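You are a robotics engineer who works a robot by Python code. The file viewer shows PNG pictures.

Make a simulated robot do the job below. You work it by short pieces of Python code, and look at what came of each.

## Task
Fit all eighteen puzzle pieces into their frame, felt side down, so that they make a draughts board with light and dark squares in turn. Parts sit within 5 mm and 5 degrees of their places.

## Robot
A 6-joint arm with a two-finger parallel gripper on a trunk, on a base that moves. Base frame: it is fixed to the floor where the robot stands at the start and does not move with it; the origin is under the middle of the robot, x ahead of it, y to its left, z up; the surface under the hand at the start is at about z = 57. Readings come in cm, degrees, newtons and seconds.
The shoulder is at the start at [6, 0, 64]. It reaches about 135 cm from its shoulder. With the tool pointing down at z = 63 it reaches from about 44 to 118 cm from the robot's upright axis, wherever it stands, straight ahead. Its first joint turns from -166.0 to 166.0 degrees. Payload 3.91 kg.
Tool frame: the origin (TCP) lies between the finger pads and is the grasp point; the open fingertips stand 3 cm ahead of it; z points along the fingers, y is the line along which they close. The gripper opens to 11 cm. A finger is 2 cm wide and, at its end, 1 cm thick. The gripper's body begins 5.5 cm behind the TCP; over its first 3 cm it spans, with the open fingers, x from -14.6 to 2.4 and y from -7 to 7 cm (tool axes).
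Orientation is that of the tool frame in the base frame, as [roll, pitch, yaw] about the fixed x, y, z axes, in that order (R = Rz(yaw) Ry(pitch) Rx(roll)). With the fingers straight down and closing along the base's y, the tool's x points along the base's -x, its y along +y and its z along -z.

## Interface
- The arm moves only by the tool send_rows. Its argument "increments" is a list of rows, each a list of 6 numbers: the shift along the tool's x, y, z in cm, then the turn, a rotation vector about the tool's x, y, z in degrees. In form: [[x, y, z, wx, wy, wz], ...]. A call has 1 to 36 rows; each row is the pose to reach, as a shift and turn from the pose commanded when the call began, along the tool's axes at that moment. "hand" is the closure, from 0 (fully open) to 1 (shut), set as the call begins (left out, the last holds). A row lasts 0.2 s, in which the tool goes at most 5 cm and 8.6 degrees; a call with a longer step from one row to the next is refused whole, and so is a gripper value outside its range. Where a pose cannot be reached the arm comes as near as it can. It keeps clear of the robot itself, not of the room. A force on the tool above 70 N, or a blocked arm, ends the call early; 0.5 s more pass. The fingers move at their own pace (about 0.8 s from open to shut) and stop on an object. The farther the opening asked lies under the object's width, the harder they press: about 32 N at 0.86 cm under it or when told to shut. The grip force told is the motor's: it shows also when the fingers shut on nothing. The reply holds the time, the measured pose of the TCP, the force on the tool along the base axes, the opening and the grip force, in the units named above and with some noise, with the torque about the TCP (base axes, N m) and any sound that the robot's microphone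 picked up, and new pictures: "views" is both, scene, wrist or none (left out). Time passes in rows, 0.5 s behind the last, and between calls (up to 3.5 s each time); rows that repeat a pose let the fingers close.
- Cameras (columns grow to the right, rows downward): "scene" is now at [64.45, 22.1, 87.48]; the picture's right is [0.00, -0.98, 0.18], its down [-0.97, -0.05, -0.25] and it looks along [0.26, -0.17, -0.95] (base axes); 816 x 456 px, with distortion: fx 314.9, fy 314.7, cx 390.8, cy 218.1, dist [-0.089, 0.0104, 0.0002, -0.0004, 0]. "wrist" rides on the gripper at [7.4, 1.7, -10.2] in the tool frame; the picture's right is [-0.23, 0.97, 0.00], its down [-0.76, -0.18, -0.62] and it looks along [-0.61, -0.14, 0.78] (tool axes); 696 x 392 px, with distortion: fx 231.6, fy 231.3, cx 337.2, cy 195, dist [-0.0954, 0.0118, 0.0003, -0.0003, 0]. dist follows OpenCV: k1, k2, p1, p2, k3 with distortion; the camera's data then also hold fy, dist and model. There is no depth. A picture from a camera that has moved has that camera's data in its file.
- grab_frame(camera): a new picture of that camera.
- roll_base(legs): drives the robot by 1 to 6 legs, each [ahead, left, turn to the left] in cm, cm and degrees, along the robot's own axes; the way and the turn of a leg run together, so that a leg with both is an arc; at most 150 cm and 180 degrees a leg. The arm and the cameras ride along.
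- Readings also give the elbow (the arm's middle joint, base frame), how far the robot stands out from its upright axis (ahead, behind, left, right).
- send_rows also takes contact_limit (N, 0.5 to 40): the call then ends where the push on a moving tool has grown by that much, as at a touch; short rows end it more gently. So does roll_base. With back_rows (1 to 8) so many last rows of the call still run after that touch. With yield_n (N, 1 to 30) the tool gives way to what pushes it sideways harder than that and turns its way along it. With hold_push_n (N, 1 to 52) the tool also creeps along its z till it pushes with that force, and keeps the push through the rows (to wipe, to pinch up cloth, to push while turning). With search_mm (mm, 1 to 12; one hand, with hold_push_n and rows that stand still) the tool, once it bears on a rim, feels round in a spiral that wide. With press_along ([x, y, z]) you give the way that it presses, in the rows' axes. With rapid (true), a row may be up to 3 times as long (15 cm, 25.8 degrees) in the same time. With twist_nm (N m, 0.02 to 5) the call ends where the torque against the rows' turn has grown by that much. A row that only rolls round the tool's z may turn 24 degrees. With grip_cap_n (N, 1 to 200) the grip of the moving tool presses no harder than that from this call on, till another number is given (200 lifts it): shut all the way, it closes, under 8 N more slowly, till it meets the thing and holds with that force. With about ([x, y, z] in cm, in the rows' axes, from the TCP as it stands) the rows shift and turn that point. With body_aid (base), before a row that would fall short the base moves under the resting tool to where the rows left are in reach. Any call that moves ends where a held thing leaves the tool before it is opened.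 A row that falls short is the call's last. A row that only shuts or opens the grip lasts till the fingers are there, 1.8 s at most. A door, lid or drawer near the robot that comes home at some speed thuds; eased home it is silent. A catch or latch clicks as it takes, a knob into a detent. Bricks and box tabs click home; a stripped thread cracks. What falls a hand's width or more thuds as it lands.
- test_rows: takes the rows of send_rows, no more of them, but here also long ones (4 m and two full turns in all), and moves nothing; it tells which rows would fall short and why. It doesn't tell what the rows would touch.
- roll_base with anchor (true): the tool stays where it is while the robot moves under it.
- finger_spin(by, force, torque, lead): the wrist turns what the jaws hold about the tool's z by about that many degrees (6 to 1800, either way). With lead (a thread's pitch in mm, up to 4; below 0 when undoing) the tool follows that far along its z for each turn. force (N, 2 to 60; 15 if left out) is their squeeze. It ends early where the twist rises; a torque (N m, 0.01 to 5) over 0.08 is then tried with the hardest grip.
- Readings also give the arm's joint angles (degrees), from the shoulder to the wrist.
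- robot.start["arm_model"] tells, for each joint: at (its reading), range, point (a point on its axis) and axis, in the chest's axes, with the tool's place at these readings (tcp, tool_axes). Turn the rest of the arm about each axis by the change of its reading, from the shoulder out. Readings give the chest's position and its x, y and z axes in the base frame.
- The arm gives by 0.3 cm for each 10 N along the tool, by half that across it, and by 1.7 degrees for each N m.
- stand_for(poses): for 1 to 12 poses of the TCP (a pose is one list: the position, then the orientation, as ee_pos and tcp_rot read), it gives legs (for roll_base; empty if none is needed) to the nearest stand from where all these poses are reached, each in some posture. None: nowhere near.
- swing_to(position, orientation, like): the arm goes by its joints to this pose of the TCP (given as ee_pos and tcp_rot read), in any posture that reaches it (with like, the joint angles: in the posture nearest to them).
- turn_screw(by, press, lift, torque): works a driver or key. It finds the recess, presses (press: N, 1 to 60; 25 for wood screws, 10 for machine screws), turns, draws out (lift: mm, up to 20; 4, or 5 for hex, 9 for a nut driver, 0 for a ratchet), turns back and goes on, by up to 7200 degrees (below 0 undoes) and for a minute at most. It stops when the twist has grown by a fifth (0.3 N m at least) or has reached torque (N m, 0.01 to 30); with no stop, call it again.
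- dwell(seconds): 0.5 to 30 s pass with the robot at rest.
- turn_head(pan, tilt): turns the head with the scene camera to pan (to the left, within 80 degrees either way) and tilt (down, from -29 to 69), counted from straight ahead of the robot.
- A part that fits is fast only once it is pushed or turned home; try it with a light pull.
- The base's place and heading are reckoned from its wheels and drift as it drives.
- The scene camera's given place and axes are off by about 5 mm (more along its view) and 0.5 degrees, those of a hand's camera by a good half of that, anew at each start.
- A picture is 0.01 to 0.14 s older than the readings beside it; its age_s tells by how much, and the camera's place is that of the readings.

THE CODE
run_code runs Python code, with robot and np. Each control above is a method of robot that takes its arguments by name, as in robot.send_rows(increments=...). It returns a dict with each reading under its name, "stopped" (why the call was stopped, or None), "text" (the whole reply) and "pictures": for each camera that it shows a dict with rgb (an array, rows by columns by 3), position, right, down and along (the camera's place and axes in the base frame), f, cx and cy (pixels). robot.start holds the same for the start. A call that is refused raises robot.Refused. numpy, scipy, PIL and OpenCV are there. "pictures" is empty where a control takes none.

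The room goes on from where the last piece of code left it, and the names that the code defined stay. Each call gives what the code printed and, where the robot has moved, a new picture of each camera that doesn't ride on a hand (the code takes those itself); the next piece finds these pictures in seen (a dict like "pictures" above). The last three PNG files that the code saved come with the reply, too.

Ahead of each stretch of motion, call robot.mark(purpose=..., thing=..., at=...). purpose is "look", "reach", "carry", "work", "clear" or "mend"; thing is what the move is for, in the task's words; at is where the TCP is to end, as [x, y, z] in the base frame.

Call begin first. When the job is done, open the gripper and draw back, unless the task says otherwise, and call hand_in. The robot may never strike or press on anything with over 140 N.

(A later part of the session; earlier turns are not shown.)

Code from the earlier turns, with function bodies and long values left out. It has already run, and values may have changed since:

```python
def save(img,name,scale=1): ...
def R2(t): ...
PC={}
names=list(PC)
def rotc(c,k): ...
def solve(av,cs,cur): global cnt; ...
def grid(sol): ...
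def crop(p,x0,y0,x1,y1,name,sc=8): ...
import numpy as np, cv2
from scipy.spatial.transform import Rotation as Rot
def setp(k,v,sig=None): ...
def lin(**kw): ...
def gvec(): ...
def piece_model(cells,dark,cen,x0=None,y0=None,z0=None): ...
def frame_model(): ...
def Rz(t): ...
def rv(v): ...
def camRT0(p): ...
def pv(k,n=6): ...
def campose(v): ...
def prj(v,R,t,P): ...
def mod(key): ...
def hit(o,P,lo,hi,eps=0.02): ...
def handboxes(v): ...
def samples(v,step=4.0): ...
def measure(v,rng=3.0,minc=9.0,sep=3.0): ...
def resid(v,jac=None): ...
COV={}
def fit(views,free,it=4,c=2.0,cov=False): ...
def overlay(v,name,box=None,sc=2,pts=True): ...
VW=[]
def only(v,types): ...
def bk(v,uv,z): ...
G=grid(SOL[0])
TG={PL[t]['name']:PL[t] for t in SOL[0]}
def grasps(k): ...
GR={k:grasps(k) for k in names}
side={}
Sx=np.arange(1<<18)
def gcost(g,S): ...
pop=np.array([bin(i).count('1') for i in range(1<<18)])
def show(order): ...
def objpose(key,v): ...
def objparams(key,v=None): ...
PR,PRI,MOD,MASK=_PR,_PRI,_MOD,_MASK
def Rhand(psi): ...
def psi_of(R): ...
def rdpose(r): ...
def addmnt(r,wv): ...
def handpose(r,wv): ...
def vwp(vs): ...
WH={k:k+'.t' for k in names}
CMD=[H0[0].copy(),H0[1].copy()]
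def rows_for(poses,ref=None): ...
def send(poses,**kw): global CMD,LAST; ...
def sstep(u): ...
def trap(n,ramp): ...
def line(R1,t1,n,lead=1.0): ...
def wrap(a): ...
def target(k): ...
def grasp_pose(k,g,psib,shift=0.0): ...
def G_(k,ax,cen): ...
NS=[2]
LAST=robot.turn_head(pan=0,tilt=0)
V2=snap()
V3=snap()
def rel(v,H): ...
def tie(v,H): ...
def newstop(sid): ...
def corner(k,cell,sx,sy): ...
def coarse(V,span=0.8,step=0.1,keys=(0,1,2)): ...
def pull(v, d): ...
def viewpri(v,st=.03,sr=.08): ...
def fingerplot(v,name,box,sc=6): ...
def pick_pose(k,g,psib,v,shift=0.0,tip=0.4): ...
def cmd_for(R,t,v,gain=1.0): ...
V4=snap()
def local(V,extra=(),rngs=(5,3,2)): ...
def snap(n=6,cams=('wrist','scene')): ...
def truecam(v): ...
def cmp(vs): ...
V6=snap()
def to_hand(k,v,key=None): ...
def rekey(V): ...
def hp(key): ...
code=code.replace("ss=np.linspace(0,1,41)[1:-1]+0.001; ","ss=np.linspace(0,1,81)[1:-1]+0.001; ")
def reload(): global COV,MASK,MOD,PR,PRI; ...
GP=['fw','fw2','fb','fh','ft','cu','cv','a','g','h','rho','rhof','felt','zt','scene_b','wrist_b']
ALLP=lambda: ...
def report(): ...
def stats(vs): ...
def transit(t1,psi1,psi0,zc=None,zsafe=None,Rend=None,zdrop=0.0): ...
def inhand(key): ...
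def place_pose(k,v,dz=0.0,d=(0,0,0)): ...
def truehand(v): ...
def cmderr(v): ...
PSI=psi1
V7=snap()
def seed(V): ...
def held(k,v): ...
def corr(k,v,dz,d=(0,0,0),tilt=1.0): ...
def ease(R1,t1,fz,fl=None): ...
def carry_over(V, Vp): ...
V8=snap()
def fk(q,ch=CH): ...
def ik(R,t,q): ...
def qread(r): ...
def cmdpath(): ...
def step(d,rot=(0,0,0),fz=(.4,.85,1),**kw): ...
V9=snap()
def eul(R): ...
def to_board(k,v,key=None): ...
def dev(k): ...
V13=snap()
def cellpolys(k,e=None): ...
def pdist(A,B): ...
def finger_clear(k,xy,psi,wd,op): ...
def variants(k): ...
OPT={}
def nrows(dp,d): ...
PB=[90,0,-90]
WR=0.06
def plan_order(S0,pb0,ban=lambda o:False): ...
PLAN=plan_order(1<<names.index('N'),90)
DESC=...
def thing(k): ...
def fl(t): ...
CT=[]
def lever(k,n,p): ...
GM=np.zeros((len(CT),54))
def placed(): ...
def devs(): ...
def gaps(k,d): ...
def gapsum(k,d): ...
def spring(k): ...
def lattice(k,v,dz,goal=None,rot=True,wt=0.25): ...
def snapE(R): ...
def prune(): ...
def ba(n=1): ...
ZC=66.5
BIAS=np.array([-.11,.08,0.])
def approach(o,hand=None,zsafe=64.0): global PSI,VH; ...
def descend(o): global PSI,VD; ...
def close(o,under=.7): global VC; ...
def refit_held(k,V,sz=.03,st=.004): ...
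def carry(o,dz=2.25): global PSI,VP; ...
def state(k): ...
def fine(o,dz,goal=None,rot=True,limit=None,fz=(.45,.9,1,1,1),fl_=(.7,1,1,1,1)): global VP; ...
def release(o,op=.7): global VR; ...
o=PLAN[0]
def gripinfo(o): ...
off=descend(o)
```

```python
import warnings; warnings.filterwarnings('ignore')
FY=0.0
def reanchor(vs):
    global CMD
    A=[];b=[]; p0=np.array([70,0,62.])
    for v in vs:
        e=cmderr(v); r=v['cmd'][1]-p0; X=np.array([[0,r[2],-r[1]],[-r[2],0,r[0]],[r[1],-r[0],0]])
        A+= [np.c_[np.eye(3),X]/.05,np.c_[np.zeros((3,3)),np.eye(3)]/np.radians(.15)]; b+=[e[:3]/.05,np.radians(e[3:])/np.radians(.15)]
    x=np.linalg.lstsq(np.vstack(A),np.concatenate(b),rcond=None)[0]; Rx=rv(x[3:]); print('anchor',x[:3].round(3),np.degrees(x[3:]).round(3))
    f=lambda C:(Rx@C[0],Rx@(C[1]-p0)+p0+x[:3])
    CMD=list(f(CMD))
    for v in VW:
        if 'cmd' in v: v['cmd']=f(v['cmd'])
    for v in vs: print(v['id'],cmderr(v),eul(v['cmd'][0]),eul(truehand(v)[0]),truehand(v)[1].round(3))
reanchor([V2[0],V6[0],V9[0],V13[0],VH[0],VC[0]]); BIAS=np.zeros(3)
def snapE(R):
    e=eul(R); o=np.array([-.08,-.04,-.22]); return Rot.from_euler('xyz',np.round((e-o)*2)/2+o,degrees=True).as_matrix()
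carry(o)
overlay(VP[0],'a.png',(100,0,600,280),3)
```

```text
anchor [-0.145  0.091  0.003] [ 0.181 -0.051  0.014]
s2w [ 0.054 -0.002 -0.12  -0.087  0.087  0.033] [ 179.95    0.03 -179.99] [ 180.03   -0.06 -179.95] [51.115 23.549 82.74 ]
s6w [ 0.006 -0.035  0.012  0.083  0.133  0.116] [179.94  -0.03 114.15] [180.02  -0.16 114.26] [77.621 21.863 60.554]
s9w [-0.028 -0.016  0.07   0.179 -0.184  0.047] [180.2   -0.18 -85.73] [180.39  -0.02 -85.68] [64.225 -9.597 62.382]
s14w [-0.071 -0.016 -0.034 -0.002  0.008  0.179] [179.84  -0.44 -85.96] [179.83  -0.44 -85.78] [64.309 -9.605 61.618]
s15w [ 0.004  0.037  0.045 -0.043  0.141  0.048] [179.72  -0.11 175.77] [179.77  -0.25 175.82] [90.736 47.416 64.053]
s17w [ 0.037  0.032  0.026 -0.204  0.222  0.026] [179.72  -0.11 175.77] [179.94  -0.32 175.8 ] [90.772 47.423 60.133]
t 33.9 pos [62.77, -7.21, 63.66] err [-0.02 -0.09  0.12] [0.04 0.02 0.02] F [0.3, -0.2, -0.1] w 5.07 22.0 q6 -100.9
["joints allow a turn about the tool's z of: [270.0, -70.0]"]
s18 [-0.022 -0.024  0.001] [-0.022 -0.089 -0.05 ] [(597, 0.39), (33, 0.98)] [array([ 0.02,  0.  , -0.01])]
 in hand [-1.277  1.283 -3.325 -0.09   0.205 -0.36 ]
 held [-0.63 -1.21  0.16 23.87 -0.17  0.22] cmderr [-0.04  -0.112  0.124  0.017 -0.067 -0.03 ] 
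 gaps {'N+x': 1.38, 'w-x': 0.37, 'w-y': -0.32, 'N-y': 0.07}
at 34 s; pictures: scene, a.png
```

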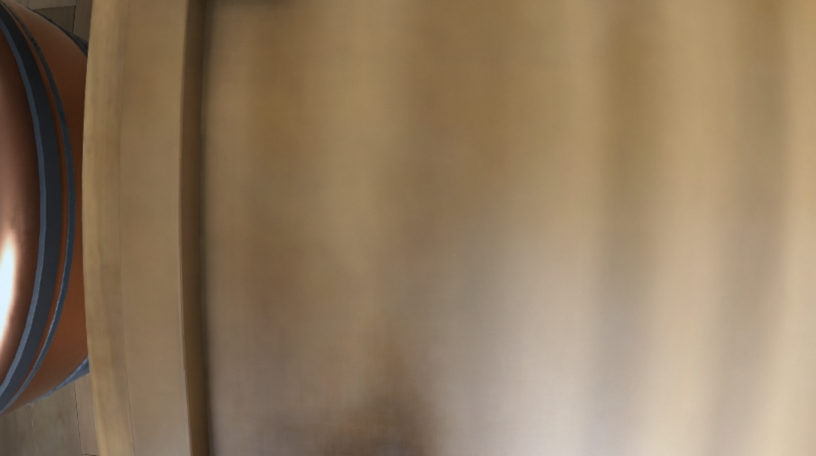

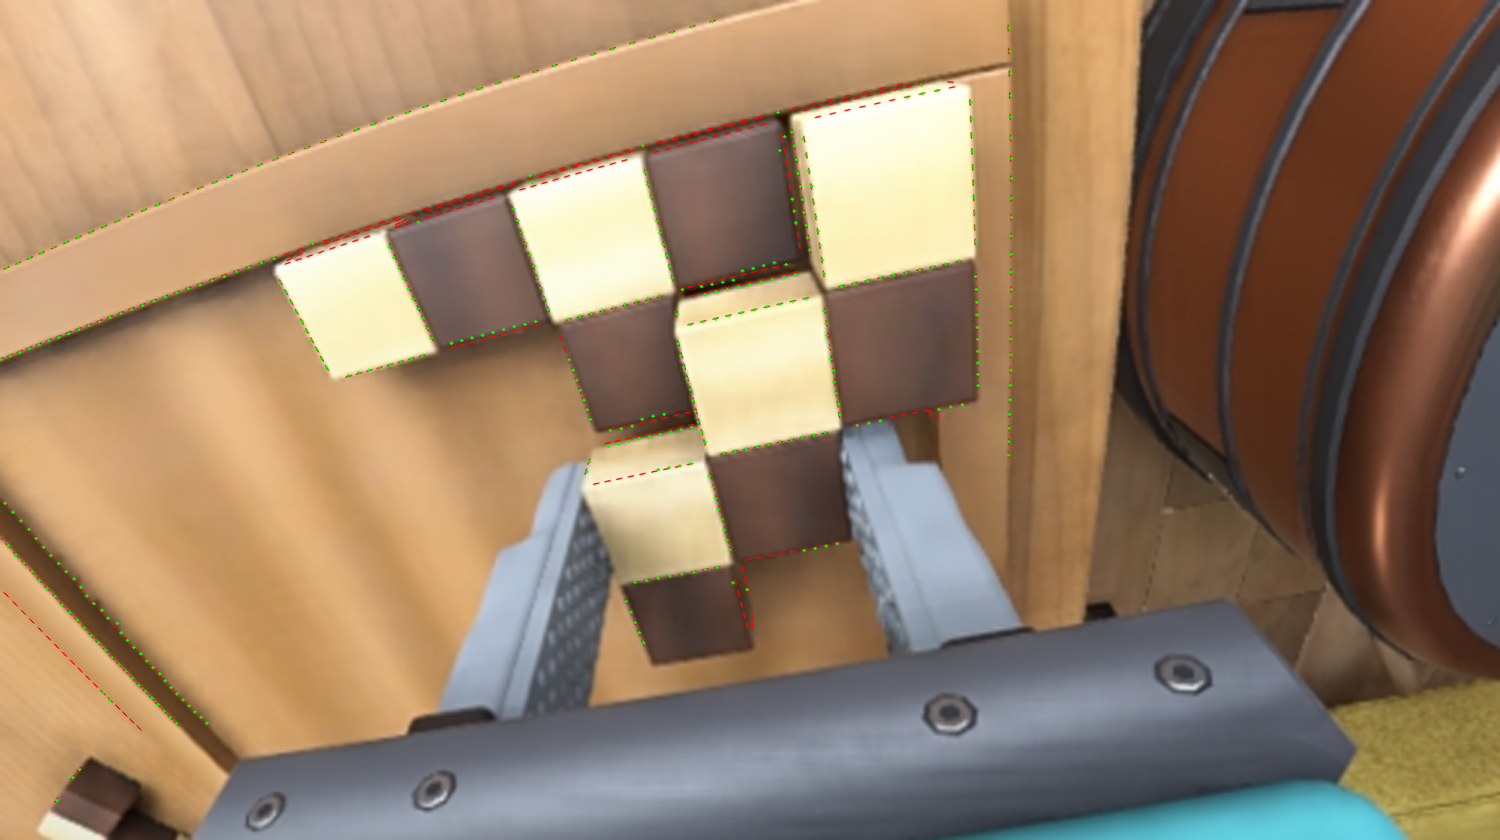

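```python
Vp=VP; h=fine(o,1.86)
(R0,t0),(R1,t1)=truehand(Vp[0]),truehand(VP[0]); print((t1-t0).round(3),np.degrees(Rot.from_matrix(R0.T@R1).as_rotvec()).round(3))
```

```text
goal [-0.06 -0.12 -0.04] step [ 0.   0.1 -0.5] [0.5 0.  0. ] -> expect [-0.26 -0.21  0.16 18.75 -0.17 -0.28]
t 35.2 pos [62.76, -7.01, 63.01] err [-0.03  0.01 -0.03] [-0.06  0.02  0.02] F [-0.6, -0.5, -0.9] w 5.07 22.1 q6 -100.8
['mean force: [-0.08, 0.28, -0.43]', "joints allow a turn about the tool's z of: [270.0, -70.0]"]
s19 [ 0.014  0.045 -0.025] [ 0.021 -0.061 -0.053] [(590, 0.41), (30, 1.2)] [array([ 0.01,  0.  , -0.01])]
 held [ 0.1   1.42  0.16 17.01 -0.22 -0.26] cmderr [-0.014  0.056 -0.053 -0.04  -0.045 -0.034] 
 gaps {'N+x': 0.65, 'w-x': 1.1, 'w-y': 2.31, 'N-y': 2.7}
[ 0.026  0.269 -0.677] [0.475 0.055 0.003]
at 35 s; pictures: scene
```

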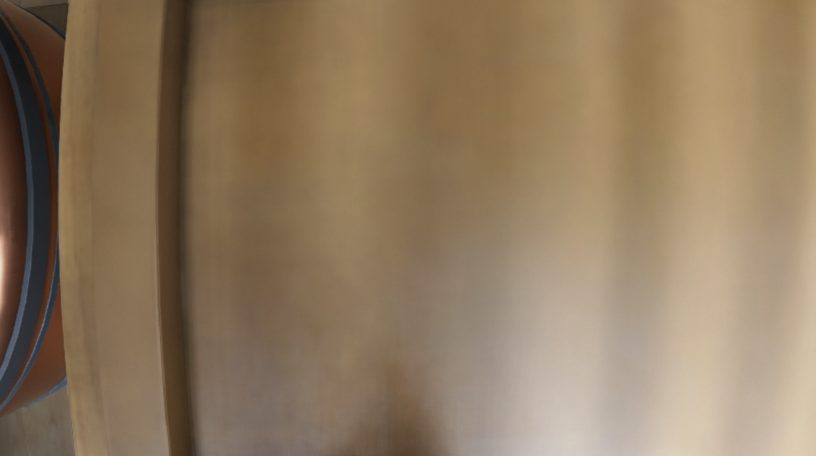

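```python
for V in (V3,V4,V6,V7,V8,V9,V13,VH,VD,VC,Vp,VP): print(V[0]['id'],V[0]['read']['chest position'],V[0]['read']['chest axes'][2],V[0]['read']['robot x, y, heading'],cmderr(V[0]))
Vp=VP; h=fine(o,1.0)
(R0,t0),(R1,t1)=truehand(Vp[0]),truehand(VP[0]); print((t1-t0).round(3),np.degrees(Rot.from_matrix(R0.T@R1).as_rotvec()).round(3))
```

```text
s3w [6.35, 0.03, 64.01] [0.0044, 0.0011, 1.0] [0.1, 0.22, 0.1] [ 0.042 -0.054 -0.116 -0.034 -0.013  0.059]
s4w [6.38, 0.03, 64.01] [0.0048, 0.0012, 1.0] [0.1, 0.22, 0.1] [-0.091 -0.012  0.05   0.111  0.082  0.121]
s6w [6.37, 0.03, 64.01] [0.0047, 0.0011, 1.0] [0.1, 0.22, 0.1] [ 0.006 -0.035  0.012  0.083  0.133  0.116]
s7w [6.35, -0.1, 63.86] [0.0037, -0.0005, 1.0] [0.1, 0.22, 0.1] [-0.068 -0.056  0.049 -0.102  0.154 -0.191]
s8w [6.35, -0.1, 63.85] [0.0037, -0.0004, 1.0] [0.1, 0.22, 0.1] [-0.026  0.006  0.064  0.169 -0.176  0.03 ]
s9w [6.35, -0.1, 63.85] [0.0037, -0.0004, 1.0] [0.1, 0.22, 0.1] [-0.028 -0.016  0.07   0.179 -0.184  0.047]
s14w [6.35, -0.1, 63.86] [0.0037, -0.0004, 1.0] [0.1, 0.22, 0.1] [-0.071 -0.016 -0.034 -0.002  0.008  0.179]
s15w [6.35, 0.22, 63.92] [0.0056, 0.0026, 1.0] [0.1, 0.22, 0.1] [ 0.004  0.037  0.045 -0.043  0.141  0.048]
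s16w [6.35, 0.23, 63.92] [0.0057, 0.0026, 1.0] [0.1, 0.22, 0.1] [-0.026 -0.025  0.12  -0.077  0.164  0.047]
s17w [6.35, 0.23, 63.92] [0.0056, 0.0026, 1.0] [0.1, 0.22, 0.1] [ 0.037  0.032  0.026 -0.204  0.222  0.026]
s18w [6.17, 0.01, 63.86] [0.0036, -0.0003, 1.0] [0.1, 0.22, 0.1] [-0.04  -0.112  0.124  0.017 -0.067 -0.03 ]
s19w [6.17, 0.01, 63.86] [0.0036, -0.0003, 1.0] [0.1, 0.22, 0.1] [-0.014  0.056 -0.053 -0.04  -0.045 -0.034]
 goal [-0.06 -0.12 -0.04] step [-0.  -0.2 -0.7] [ 0.  -0.5  0. ] -> expect [-0.04 -0.28  0.16  9.89  0.28 -0.26]
t 36.6 pos [62.81, -7.26, 62.31] err [ 0.02 -0.04 -0.03] [0.03 0.12 0.12] F [0.8, 1.0, -0.5] w 5.07 22.5 q6 -101.8
['mean force: [0.18, 0.73, -0.58]', "joints allow a turn about the tool's z of: [270.0, -70.0]"]
s20 [-0.015 -0.    -0.038] [-0.066 -0.199 -0.18 ] [(572, 0.37), (27, 0.31)] [array([-0.02, -0.  ,  0.02])]
 held [ 0.11 -1.24  0.13  9.76  0.28 -0.29] cmderr [ 0.007 -0.039 -0.065 -0.035 -0.076 -0.064] 
 gaps {'N+x': 0.64, 'w-x': 1.11, 'w-y': -0.33, 'N-y': 0.02}
[ 0.021 -0.295 -0.712] [ 0.031 -0.502  0.031]
at 37 s; pictures: scene
```

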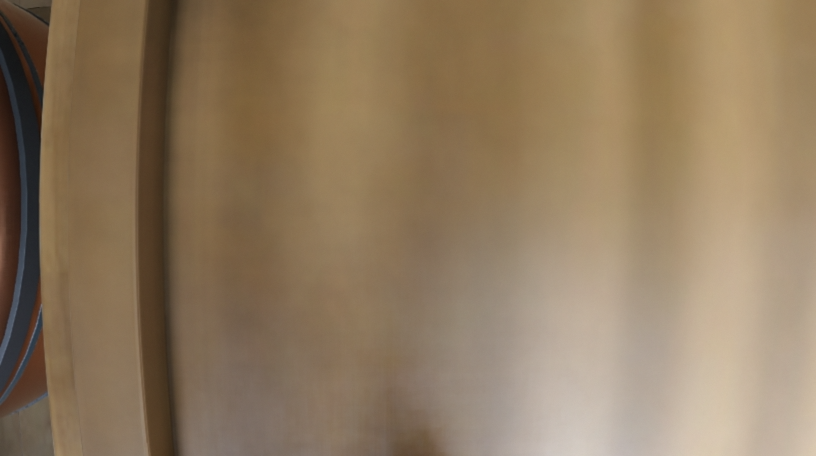

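```python
def mv(o,st,w=(0,0,0),fz=(.45,.9,1,1,1),fl_=(.7,1,1,1,1),limit=None):
    global VP
    k=o['k']; Vp=VP
    send(ease(CMD[0]@rv(np.radians(w)),CMD[1]+np.array(st,float),list(fz),list(fl_)),**({} if limit is None else dict(contact_limit=limit)))
    V=snap(); carry_over(V,VP); VP=V; local(V); h=state(k)
    (R0,t0),(R1,t1)=truehand(Vp[0]),truehand(VP[0]); print(' told',np.round(st,3),w,'went',(t1-t0).round(3),np.degrees(Rot.from_matrix(R0.T@R1).as_rotvec()).round(2),LAST['joint angles'])
    return h
h=mv(o,(0,.1,-.4),fz=(0,0,.3,.8,1,1,1),fl_=(.5,1,1,1,1,1,1),limit=4)
```

```text
t 38.2 pos [62.7, -7.1, 61.85] err [-0.09  0.02 -0.09] [0.03 0.12 0.02] F [-0.6, 0.0, -0.1] w 5.07 22.9 q6 -101.7
['mean force: [0.35, 0.32, -0.01]', "joints allow a turn about the tool's z of: [270.0, -70.0]"]
s21 [-0.018 -0.046  0.038] [ 0.006 -0.182 -0.077] [(529, 0.39), (19, 0.19)] [array([ 0.01,  0.  , -0.01])]
 held [-0.95  0.02  0.13  5.91  0.35 -0.28] cmderr [-0.106 -0.025 -0.05   0.037 -0.06  -0.061] 
 gaps {'N+x': 1.7, 'w-x': 0.05, 'w-y': 0.93, 'N-y': 1.28}
 told [ 0.   0.1 -0.4] (0, 0, 0) went [-0.113  0.114 -0.384] [-0.01 -0.07 -0.  ] [7.3, 12.4, 0.0, 126.4, 0.2, 40.6, -101.7]
at 38 s; pictures: scene
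```

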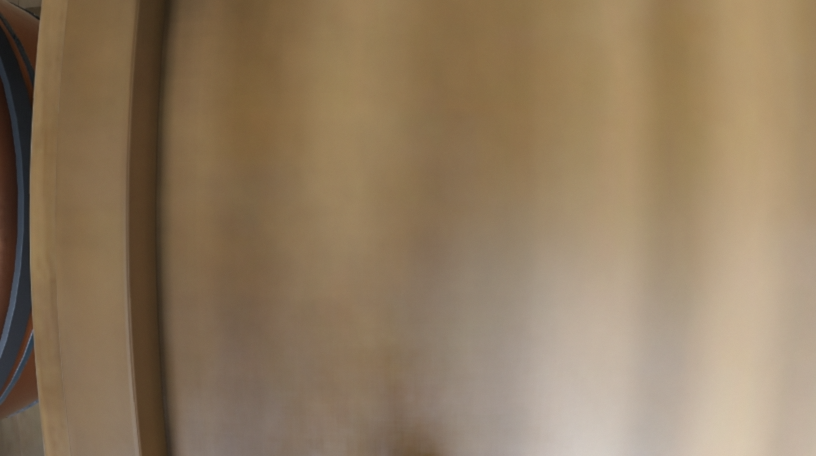

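```python
CON=np.array([-.048,.003,-.02])
def centred(st): return np.array(st,float)+cmderr(VP[0])[:3]-CON
print(centred((.1,0,-.6)))
h=mv(o,centred((.1,0,-.6)),fz=(.15,.5,.85,1,1,1),fl_=(1,1,1,1,1,1),limit=4)
```

```text
[ 0.042 -0.028 -0.63 ]
t 39.6 pos [62.78, -7.36, 61.23] err [-0.05 -0.21 -0.08] [ 0.03  0.12 -0.18] F [-1.0, -0.1, 1.7] w 5.07 22.2 q6 -101.3
['mean force: [-0.3, 0.44, 0.33]', "joints allow a turn about the tool's z of: [270.0, -70.0]"]
s22 [-0.044  0.173  0.082] [-0.12  -0.087 -0.011] [(481, 0.41), (21, 0.21)] [array([ 0.01,  0.  , -0.01])]
 held [-0.52 -0.46 -0.    0.2   0.23 -0.17] cmderr [-0.094 -0.037  0.005 -0.088  0.036 -0.195] 
 gaps {'N+x': 1.28, 'w-x': 0.48, 'w-y': 0.54, 'N-y': 0.71}
 told [ 0.042 -0.028 -0.63 ] (0, 0, 0) went [ 0.054 -0.041 -0.576] [-0.1   0.12  0.13] [7.3, 13.0, 0.0, 126.5, -0.1, 40.1, -101.3]
at 40 s; pictures: scene
```

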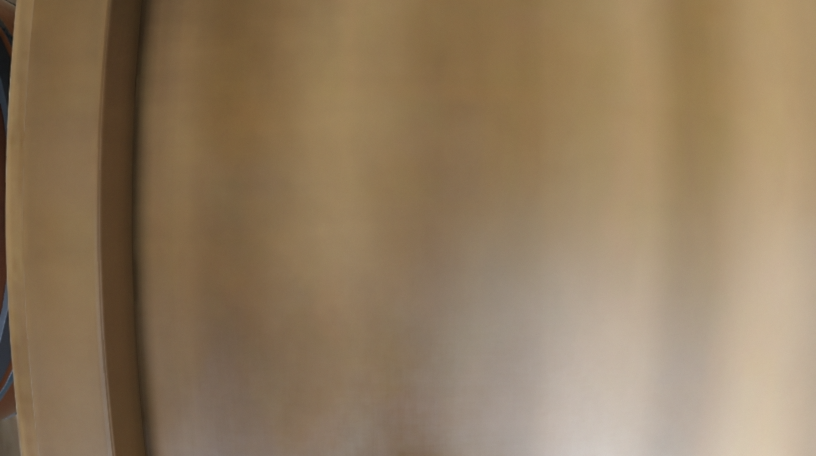

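```python
release(o)
kb=to_board('N',VR[0],'tmp.b'); WH['N']='N.b'
ba(); print({k:dev(k) for k in placed()}); report()
o=PLAN[1]; approach(o); overlay(VH[0],'a.png')
```

```text
t 40.5 pos [62.79, -7.2, 61.34] err [-0.04 -0.05  0.03] [-0.05 -0.18 -0.18] F [0.4, -0.3, 0.9] w 5.76 0.0 q6 -101.4
['mean force: [-0.33, 0.23, 0.49]', "joints allow a turn about the tool's z of: [270.0, -70.0]"]
s23 [-0.08   0.067 -0.08 ] [-0.08  -0.15  -0.049] [(479, 0.41), (22, 0.49)] [array([-0.04, -0.  ,  0.  ])]
 placed [-0.35 -0.62 -0.04] {'N+x': 1.11, 'w-x': 0.61, 'w-y': 0.39, 'N-y': 0.53}
{'A': array([-0.19, -0.75, -0.03]), 'N': array([ 0.11, -0.5 ,  0.18])}
[0.38, 1.01, 0.4, 0.96, 0.34, 0.25, 0.36, 0.19, 0.36, 0.2, 0.35, 0.56]
fr0=70.144(0.039) fr1=-0.095(0.038) fr2=0.069(0.002) fw=13.023(0.022) fw2=13.029(0.023) fb=1.687(0.004) fh=2.017(0.008) ft=1.170(0.007) cu=-11.696(0.021) cv=11.656(0.022) a=2.593(0.004) g=0.047(0.001) h=1.747(0.005) rho=0.063(0.004) rhof=-0.002(0.009) felt=-0.011(0.005) zt=56.795(0.030) scene_b=0.002(0.006) wrist_b=0.043(0.005)
scene [ 0.165 -0.233  0.921] [-0.543 -0.181 -0.1  ] [0.056, 0.062, 0.037] [0.0, 0.0, 0.0]
wrist [-0.177  0.118  0.04 ] [0.157 0.037 0.038] [0.058, 0.037, 0.052] [0.0, 0.0, 0.0]
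t 43.5 pos [95.69, -17.86, 63.75] err [ 0.02 -0.03 -0.09] [0.11 0.14 0.12] F [0.2, 0.1, -0.2] w 5.76 0.1 q6 -112.2
["joints allow a turn about the tool's z of: [280.0, -60.0]"]
s24 [-0.18  -0.017  0.091] [ 0.106  0.042 -0.238] [(572, 0.61), (132, 0.8)] [array([-0.14, -0.03, -0.15])]
s24 [-0.179 -0.017  0.084] [ 0.083  0.059 -0.243] [(572, 0.61), (139, 0.88)] [array([-0.14, -0.04, -0.14])]
cmderr [-0.162 -0.045 -0.009  0.199  0.202 -0.123]
at 44 s; pictures: scene, a.png
```

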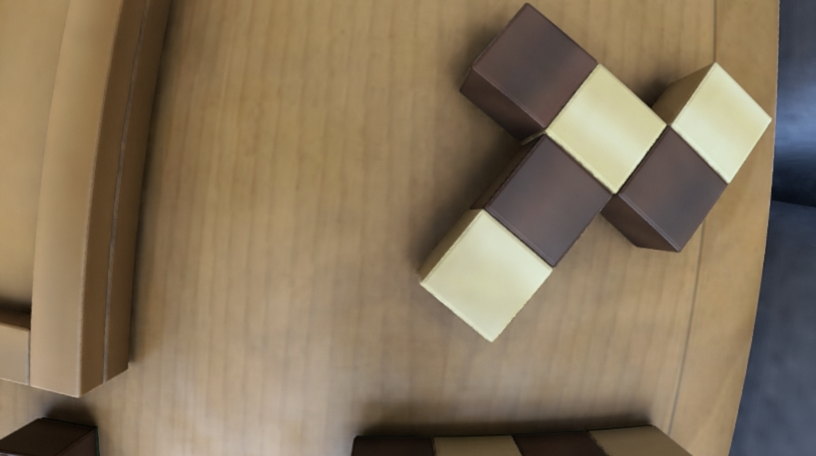

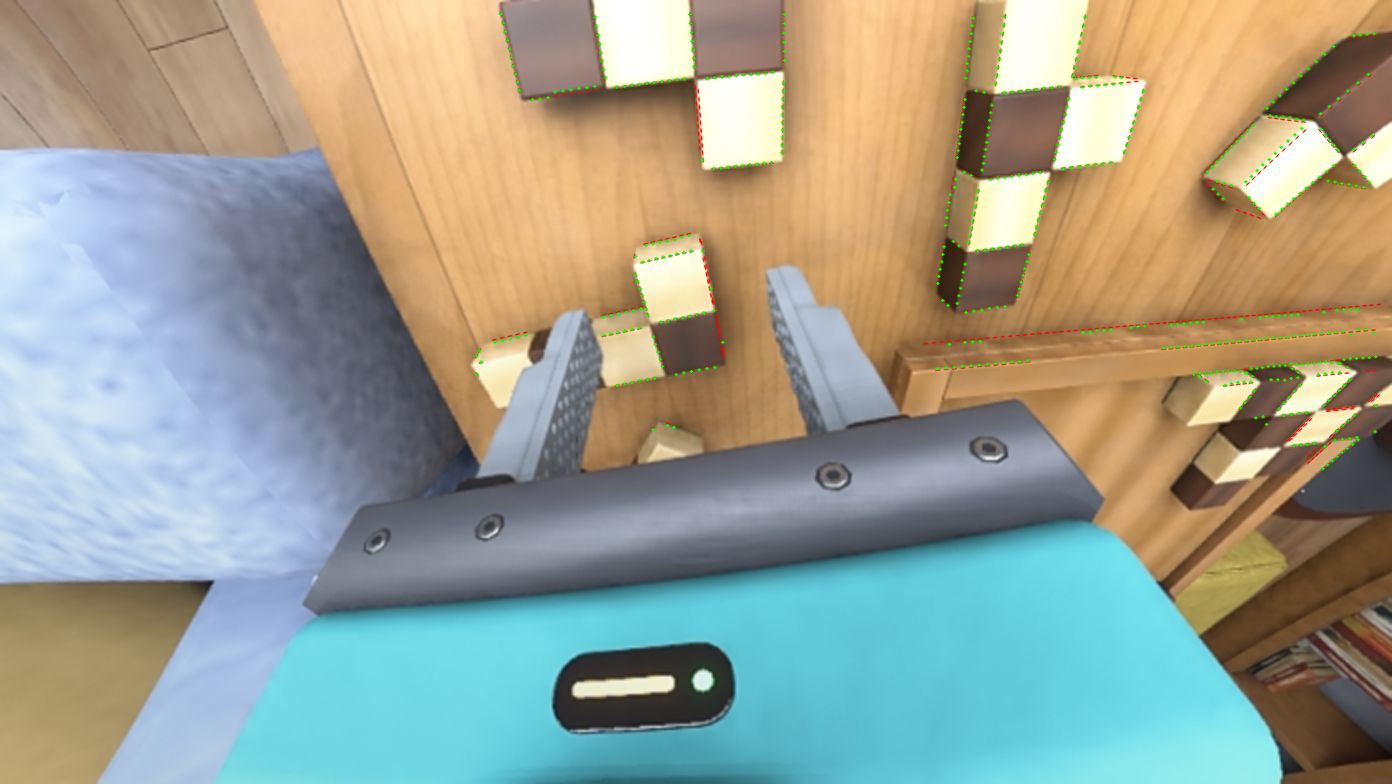

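```python
ba(2); report(); print({k:dev(k) for k in placed()})
def frstats(vs):
    for ty in(5,6,7,8):
        for d in((1,0),(-1,0),(0,1),(0,-1)):
            for sl in(0,1):
                out=[]
                for v in vs:
                    m=v['ms']; sel=(m['T'][:,0]==ty)&(m['T'][:,2]==d[0])&(m['T'][:,3]==d[1])&(m['sil']==sl)&(m['ppc']>11)
                    if sel.sum()<6: continue
                    R,t=campose(v); Ro,to=objpose('fr',v); P=(m['C'][sel]@gvec())@Ro.T+to; n=Ro@np.r_[d,0]+(np.array([0,0,1.]) if ty in(5,6) and sl else 0)
                    sg=np.sign(((prj(v,R,t,P+.01*n)-prj(v,R,t,P))*m['nr'][sel]).sum(1))
                    out.append(-np.median(resid(v)[sel]*sg/m['ppc'][sel])*10)
                if out: print(ty,d,'sil',sl,np.round(out,2))
frstats(VW)
# was the first piece moved? fit it view by view
def solo(k,vs):
    key=WH[k]; keep=pv(key,3).copy()
    for v in vs:
        if key not in v['objs']: continue
        n=(v['ms']['oi']==v['objs'].index(key)).sum()
        if n<40: continue
        fit([v],[key+str(i) for i in range(3)],it=3); print(v['id'],n,dev(k))
        for i in range(3): PR[key+str(i)]=keep[i]
solo('N',VW)
```

```text
[0.39, 0.2, 0.32, 0.28, 0.32, 0.19, 0.38, 0.21, 0.35, 0.48, 0.53, 0.87]
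fr0=70.142(0.038) fr1=-0.103(0.038) fr2=0.069(0.002) fw=13.034(0.021) fw2=13.040(0.021) fb=1.690(0.004) fh=2.020(0.007) ft=1.175(0.006) cu=-11.704(0.020) cv=11.669(0.020) a=2.595(0.004) g=0.048(0.001) h=1.747(0.004) rho=0.061(0.004) rhof=-0.003(0.009) felt=-0.014(0.005) zt=56.784(0.029) scene_b=0.002(0.006) wrist_b=0.039(0.005)
scene [ 0.13  -0.226  0.935] [-0.531 -0.165 -0.092] [0.052, 0.057, 0.035] [0.0, 0.0, 0.0]
wrist [-0.169  0.102  0.016] [0.147 0.053 0.033] [0.054, 0.036, 0.048] [0.0, 0.0, 0.0]
{'A': array([-0.22, -0.75, -0.05]), 'N': array([ 0.13, -0.57,  0.24])}
5 (1, 0) sil 0 [-0.06  0.07  0.01  0.07  0.01  0.1  -0.    0.06 -0.    0.05  0.07  0.08 -0.01  0.21 -0.01 -0.13 -0.01  0.02 -0.01 -0.    0.11]
5 (-1, 0) sil 0 [-0.18 -0.1   0.2  -0.08 -0.04 -0.05 -0.03 -0.04 -0.04 -0.12 -0.16 -0.15  0.05  0.06  0.03  0.03]
5 (-1, 0) sil 1 [-0.04]
5 (0, 1) sil 0 [-0.06 -0.02]
5 (0, 1) sil 1 [-0.02 -0.03 -0.03 -0.05 -0.06 -0.04 -0.15  0.05  0.04  0.01 -0.01  0.04  0.06  0.02]
5 (0, -1) sil 0 [0.06]
5 (0, -1) sil 1 [0.   0.06 0.06 0.   0.03]
6 (1, 0) sil 0 [0.05]
6 (1, 0) sil 1 [ 0.01 -0.09 -0.    0.09 -0.04  0.08  0.09]
6 (-1, 0) sil 1 [ 0.06 -0.02  0.16  0.15  0.01  0.    0.    0.03  0.02  0.02 -0.07 -0.07 -0.02  0.06  0.06  0.08  0.09]
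6 (0, 1) sil 0 [ 0.16  0.07  0.06 -0.13 -0.14]
6 (0, 1) sil 1 [0.06]
6 (0, -1) sil 0 [-0.05 -0.04 -0.03 -0.02 -0.01 -0.01  0.1   0.47]
6 (0, -1) sil 1 [-0.06 -0.04  0.04  0.06  0.02  0.01 -0.03 -0.04]
7 (1, 0) sil 0 [-0.13  0.02  0.05  0.04  0.03  0.02  0.    0.11]
7 (-1, 0) sil 0 [ 0.04 -0.05  0.09  0.04  0.06  0.07  0.09  0.08 -0.01 -0.04 -0.02  0.16  0.19  0.14  0.14]
7 (0, 1) sil 0 [0.02 0.11]
7 (0, -1) sil 0 [ 0.05 -0.03 -0.09]
8 (1, 0) sil 0 [0.37]
8 (0, 1) sil 0 [-0.08]
8 (0, -1) sil 0 [-0.32 -0.29 -0.35 -0.25 -0.29 -0.26 -0.13 -1.03]
s14w 135 [ 0.08 -0.44  0.23]
s18w 96 [ 0.09 -0.57  0.37]
s19w 94 [ 0.1  -0.54  0.32]
s20w 95 [ 0.16 -0.57  0.09]
s21w 97 [ 0.16 -0.56  0.08]
s22w 101 [ 0.18 -0.64  0.33]
s23w 84 [ 0.17 -0.67  0.36]
s24w 46 [ 0.15 -0.56  0.3 ]
at 44 s; pictures: none, as the robot has not moved
```

```python
GP+= [c+'_'+x for c in('scene','wrist') for x in('f','cx','cy')]
def report():
    print([float(np.std(resid(v)).round(2)) for v in VW[-12:]])
    print(' '.join(f"{k}={PR[k]:.4f}({COV.get(k,0):.4f})" for k in ['fr0','fr1','fr2']+GP))
    for c in('scene','wrist'): print(c,pv(c+'_')[:3].round(3),np.degrees(pv(c+'_')[3:]).round(3))
ba(2); report(); print({k:dev(k) for k in placed()})
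print([(v['id'],pv(v['id']+'_')[:3].round(2).tolist()) for v in VW if v['cam']=='scene' and len(v['ms']['m'])>100])
o['shift']=0.0
off=descend(o)
if abs(off[0])<.2 and abs(off[1])<.3 and abs(off[2])<.2:
    close(o); gripinfo(o)
overlay(VW[-2],'a.png',(150,0,500,250),4)
```

```text
[0.38, 0.2, 0.31, 0.27, 0.32, 0.2, 0.36, 0.21, 0.3, 0.46, 0.52, 0.84]
fr0=70.1354(0.0384) fr1=-0.1010(0.0380) fr2=0.0690(0.0016) fw=13.0388(0.0206) fw2=13.0578(0.0208) fb=1.6919(0.0044) fh=2.0126(0.0068) ft=1.1684(0.0056) cu=-11.7082(0.0199) cv=11.6872(0.0205) a=2.5961(0.0041) g=0.0476(0.0010) h=1.7461(0.0045) rho=0.0597(0.0036) rhof=-0.0009(0.0092) felt=-0.0126(0.0051) zt=56.8002(0.0292) scene_b=0.0029(0.0060) wrist_b=0.0395(0.0045) scene_f=-0.0001(0.0007) scene_cx=-1.2701(0.1882) scene_cy=-0.6923(0.2253) wrist_f=-0.0024(0.0007) wrist_cx=-0.3589(0.1046) wrist_cy=-0.7173(0.1990)
scene [ 0.088 -0.247  0.92 ] [-0.508 -0.19  -0.064]
wrist [-0.178  0.091  0.044] [0.303 0.024 0.066]
{'A': array([-0.2 , -0.85, -0.02]), 'N': array([ 0.14, -0.69,  0.26])}
[('v0', [0.13, -0.08, 0.04]), ('v2', [0.07, -0.1, 0.02]), ('s2s', [-0.04, -0.07, 0.05]), ('s3s', [0.08, 0.03, 0.03]), ('s15s', [-0.02, -0.1, -0.02]), ('s24s', [-0.12, -0.04, -0.12])]
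 step [ 0.1  0.  -3.6] [0. 0. 0.]
t 45.0 pos [95.67, -18.05, 60.3] err [-0.1  -0.22  0.06] [0.11 0.14 0.12] F [-0.3, 0.5, 0.2] w 3.84 0.1 q6 -112.2
["joints allow a turn about the tool's z of: [280.0, -60.0]"]
s25 [0.022 0.148 0.019] [ 0.047 -0.058 -0.143] [(439, 0.5), (34, 0.93)] [array([-0.03, -0.07, -0.1 ])]
 off (tool axes) [-0.02 -0.01  0.12] [0.13 0.14 0.08]
t 45.7 pos [95.66, -18.07, 60.27] err [-0.11 -0.24  0.03] [0.02 0.13 0.02] F [-0.9, -0.1, 0.9] w 2.42 21.3 q6 -112.0
['mean force: [0.05, -0.19, 0.34]', "joints allow a turn about the tool's z of: [280.0, -60.0]"]
s26 [-0.009  0.135 -0.003] [-0.117 -0.19  -0.063] [(425, 0.51), (12, 0.46)] [array([ 0.02, -0.08,  0.1 ])]
 before [  2.123  -3.173  -3.459 -90.058  -0.036  -0.151] 
 in hand [  2.131  -3.159  -3.453 -90.204  -0.075  -0.161]
 grip centre in tool [-0.065 -0.036  3.462]
at 46 s; pictures: scene, a.png
```

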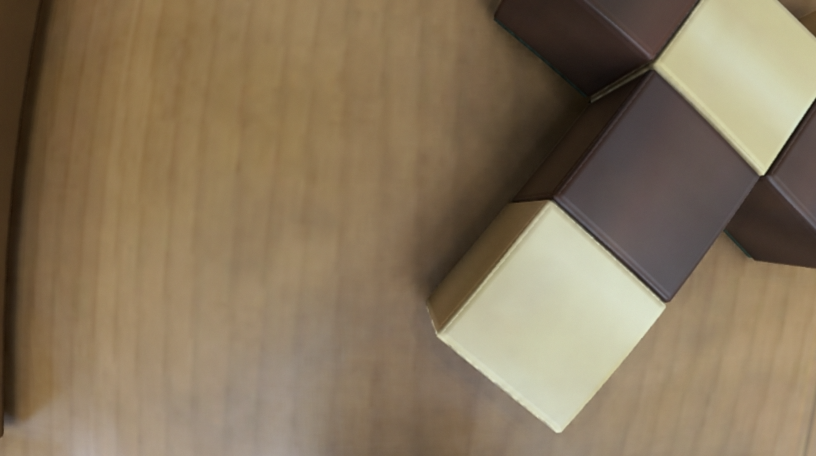

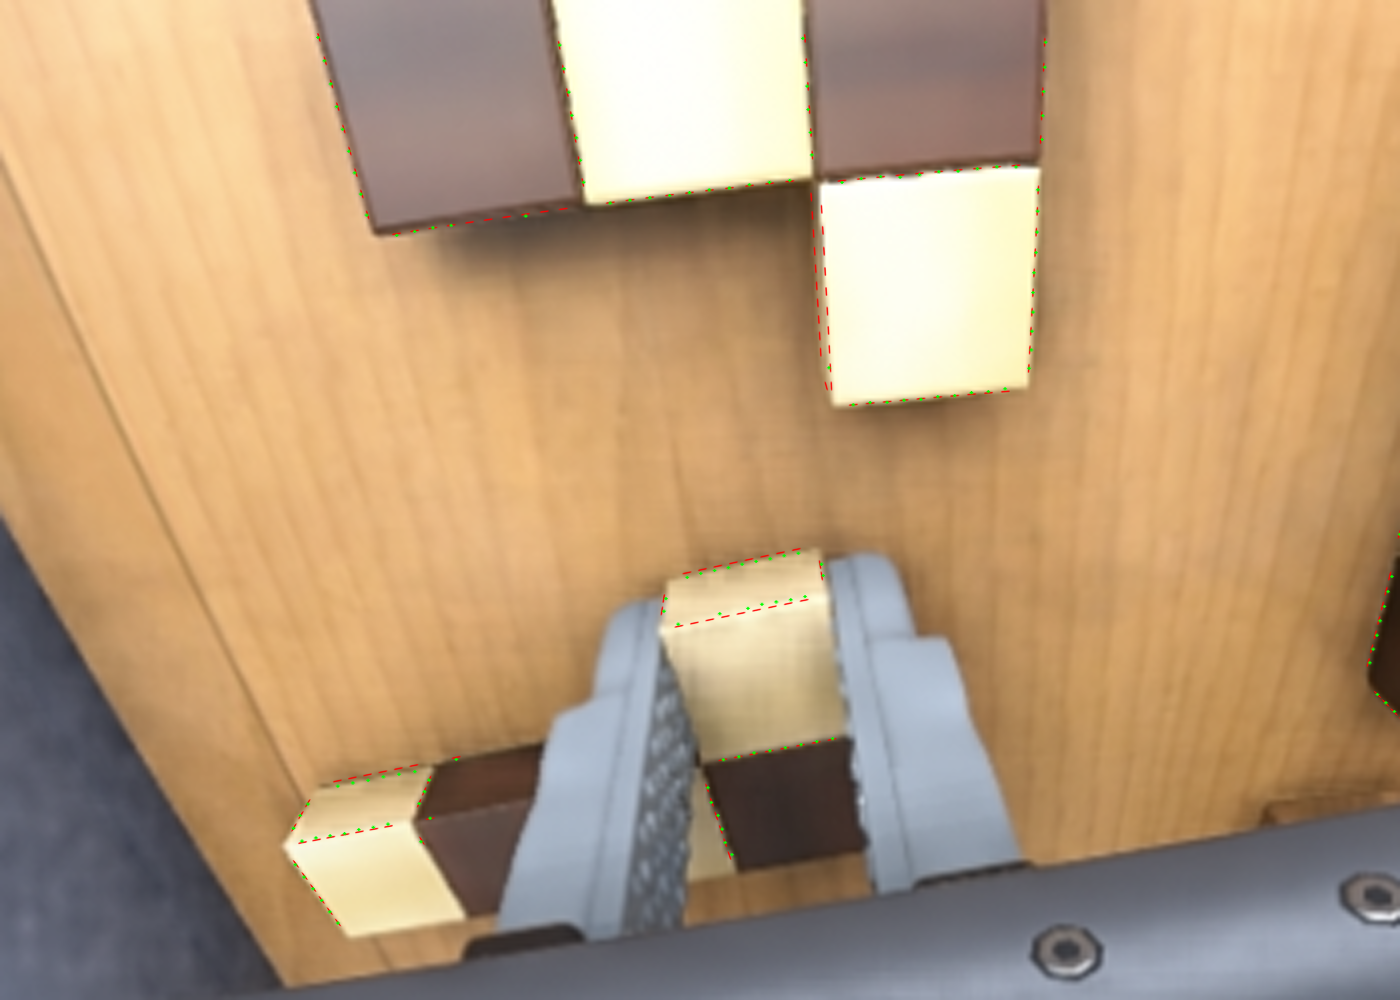

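```python
for c in('scene','wrist'):
    for x in('cx','cy'): PRI[f'{c}_{x}']=(-.5,.1)
    PRI[c+'_f']=(0,.0005)
v=VC[1]; fit([v],[f"{v['id']}_{i}" for i in range(6)]); 
for rng in(8,5,3): measure(v,rng); fit([v],[f"{v['id']}_{i}" for i in range(6)],c=4)
print(pv(v['id']+'_'))
overlay(v,'a.png',(410,0,816,250),4)
def boxplot(v,name,box,sc,lo,hi):
    x0,y0,x1,y1=box; im=cv2.resize(v['rgb'][y0:y1,x0:x1],None,fx=sc,fy=sc,interpolation=cv2.INTER_CUBIC); R,t=campose(v); Rh,th=v['hand']
    for l,h_ in zip(lo,hi):
        P=np.array([[a_,b_,c_] for a_ in(l[0],h_[0]) for b_ in(l[1],h_[1]) for c_ in(l[2],h_[2])]); uv=prj(v,R,t,P@Rh.T+th)
        for i in range(8):
            for j in range(i):
                if bin(i^j).count('1')==1: cv2.polylines(im,[np.round(((uv[[i,j]]-[x0,y0]+.5)*sc-.5)*16).astype(np.int32)],False,(255,0,0),1,cv2.LINE_AA,4)
    save(im,name)
def fboxes(wd):
    w=wd/2; y0=-.03
    lo=[[-1.03,y0+w+.03,-5.5],[-1.03,y0-w-1.05,-5.5],[-1.2,y0+w+.45,-5.5],[-1.2,y0-w-1.55,-5.5]]
    hi=[[1.03,y0+w+1.05,3.0],[1.03,y0-w-.03,3.0],[1.2,y0+w+1.55,.9],[1.2,y0-w-.45,.9]]
    return np.array(lo),np.array(hi)
boxplot(VH[0],'b.png',(210,110,480,260),6,*fboxes(VH[0]['width']))
stats([VH[0],VD[0],VC[0]])
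```

```text
[ 0.11171991 -0.28136284 -0.01516229 -0.00368413 -0.0009237   0.00181439]
type 0 sil 1 dark 0 274 mm 0.149 z 1.55
type 1 sil 0 dark 0 171 mm 0.259 z 0.71
type 1 sil 0 dark 1 76 mm 0.096 z 0.27
type 1 sil 1 dark 0 239 mm 0.063 z 0.57
type 1 sil 1 dark 1 116 mm 0.172 z 1.46
type 2 sil 0 dark 0 151 mm 0.367 z 0.91
type 2 sil 0 dark 1 61 mm 0.38 z 0.94
type 3 sil 0 dark 0 27 mm 0.246 z 0.69
type 3 sil 1 dark 0 38 mm 0.099 z 0.55
type 3 sil 1 dark 1 14 mm 0.066 z 0.38
type 4 sil 1 dark 0 50 mm 0.077 z 0.47
type 5 sil 1 dark 0 64 mm 0.145 z 0.97
type 6 sil 0 dark 0 84 mm 0.654 z 1.76
type 6 sil 1 dark 0 8 mm 0.175 z 1.15
type 8 sil 0 dark 0 62 mm 1.607 z 3.72
at 46 s; pictures: a.png, b.png
```

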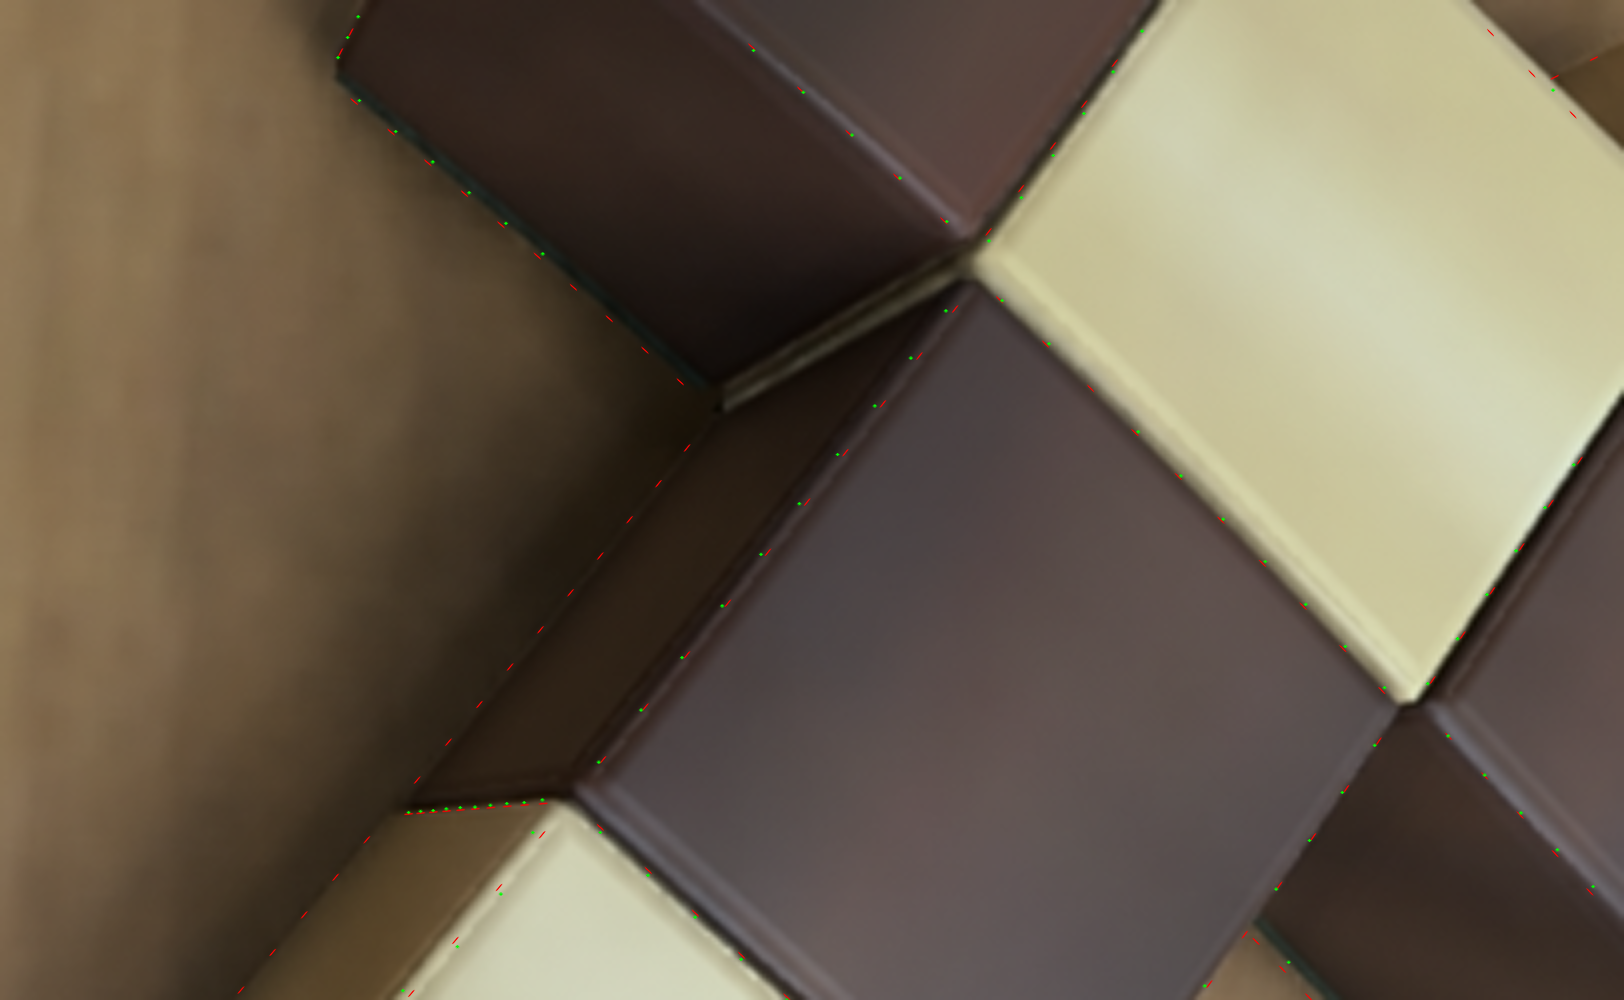

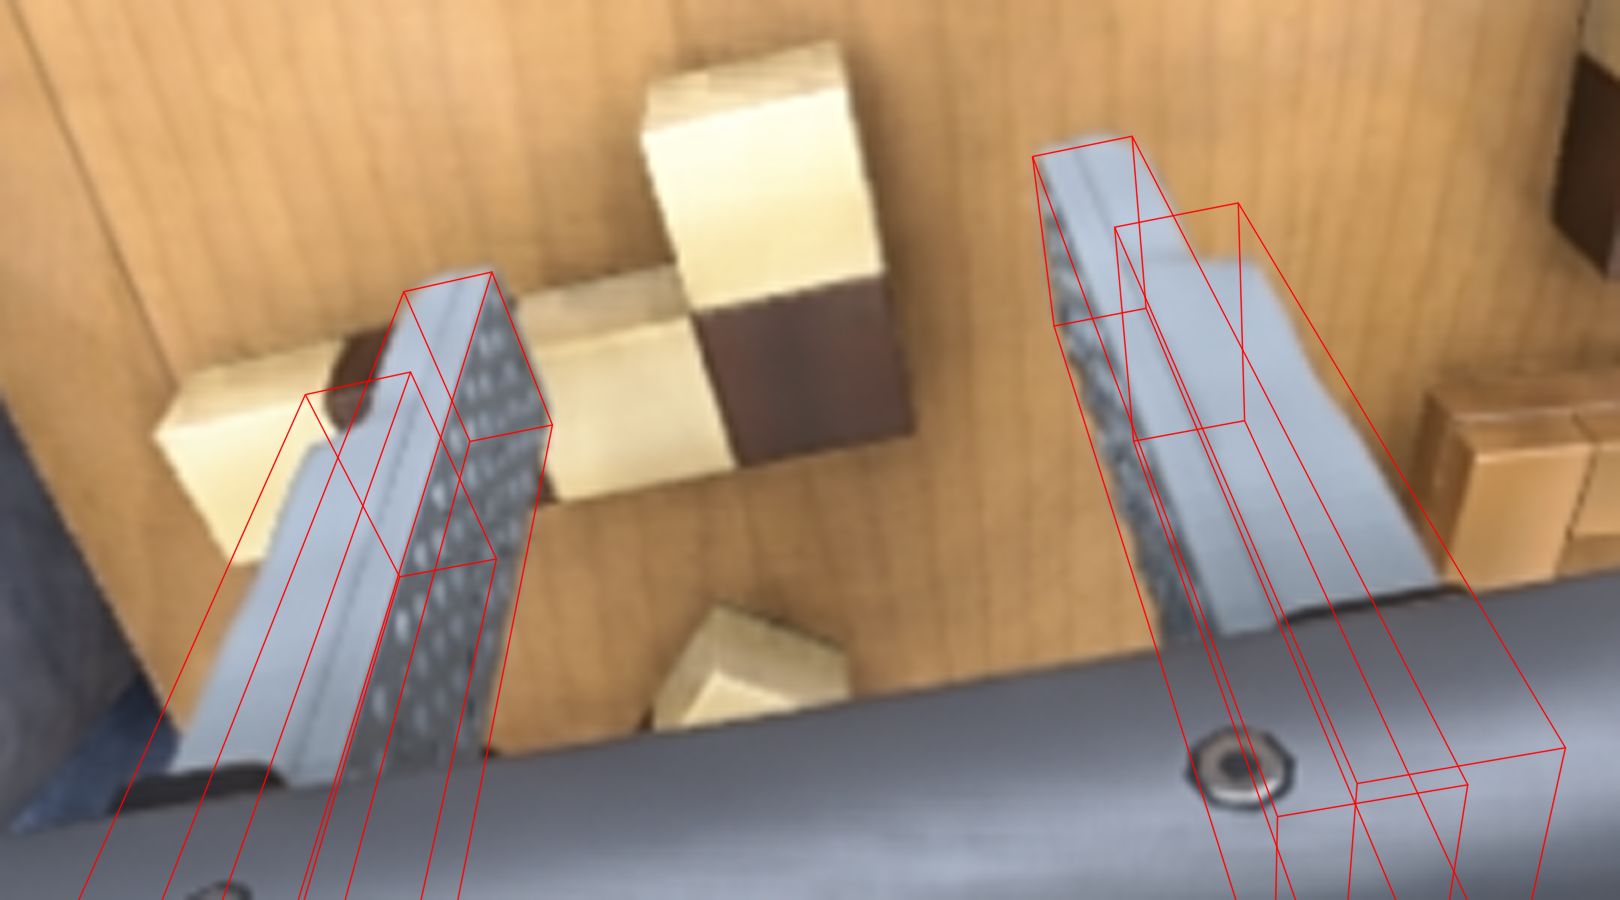

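```python
code=code.replace(code[code.index("    lo=[[-1.15,w-.03"):code.index("    return np.array(lo),np.array(hi)")],"""    y0=-.03
    lo=[[-1.15,y0+w-.06,-5.5],[-1.15,y0-w-1.2,-5.5],[-1.2,y0+w+.3,-5.5],[-1.2,y0-w-1.75,-5.5],[-2.8,-7.3,-14]]
    hi=[[1.2,y0+w+1.2,3.05],[1.2,y0-w+.06,3.05],[1.2,y0+w+1.75,.6],[1.2,y0-w-.3,.6],[2.8,7.3,-5.2]]
""")
reload()
for v in VH+VD+VC: measure(v,3)
overlay(VH[0],'a.png',(430,130,696,300),6); overlay(VH[1],'b.png'); overlay(VD[0],'c.png',(400,0,696,300),4)
```

```text
at 46 s; pictures: a.png, b.png, c.png
```

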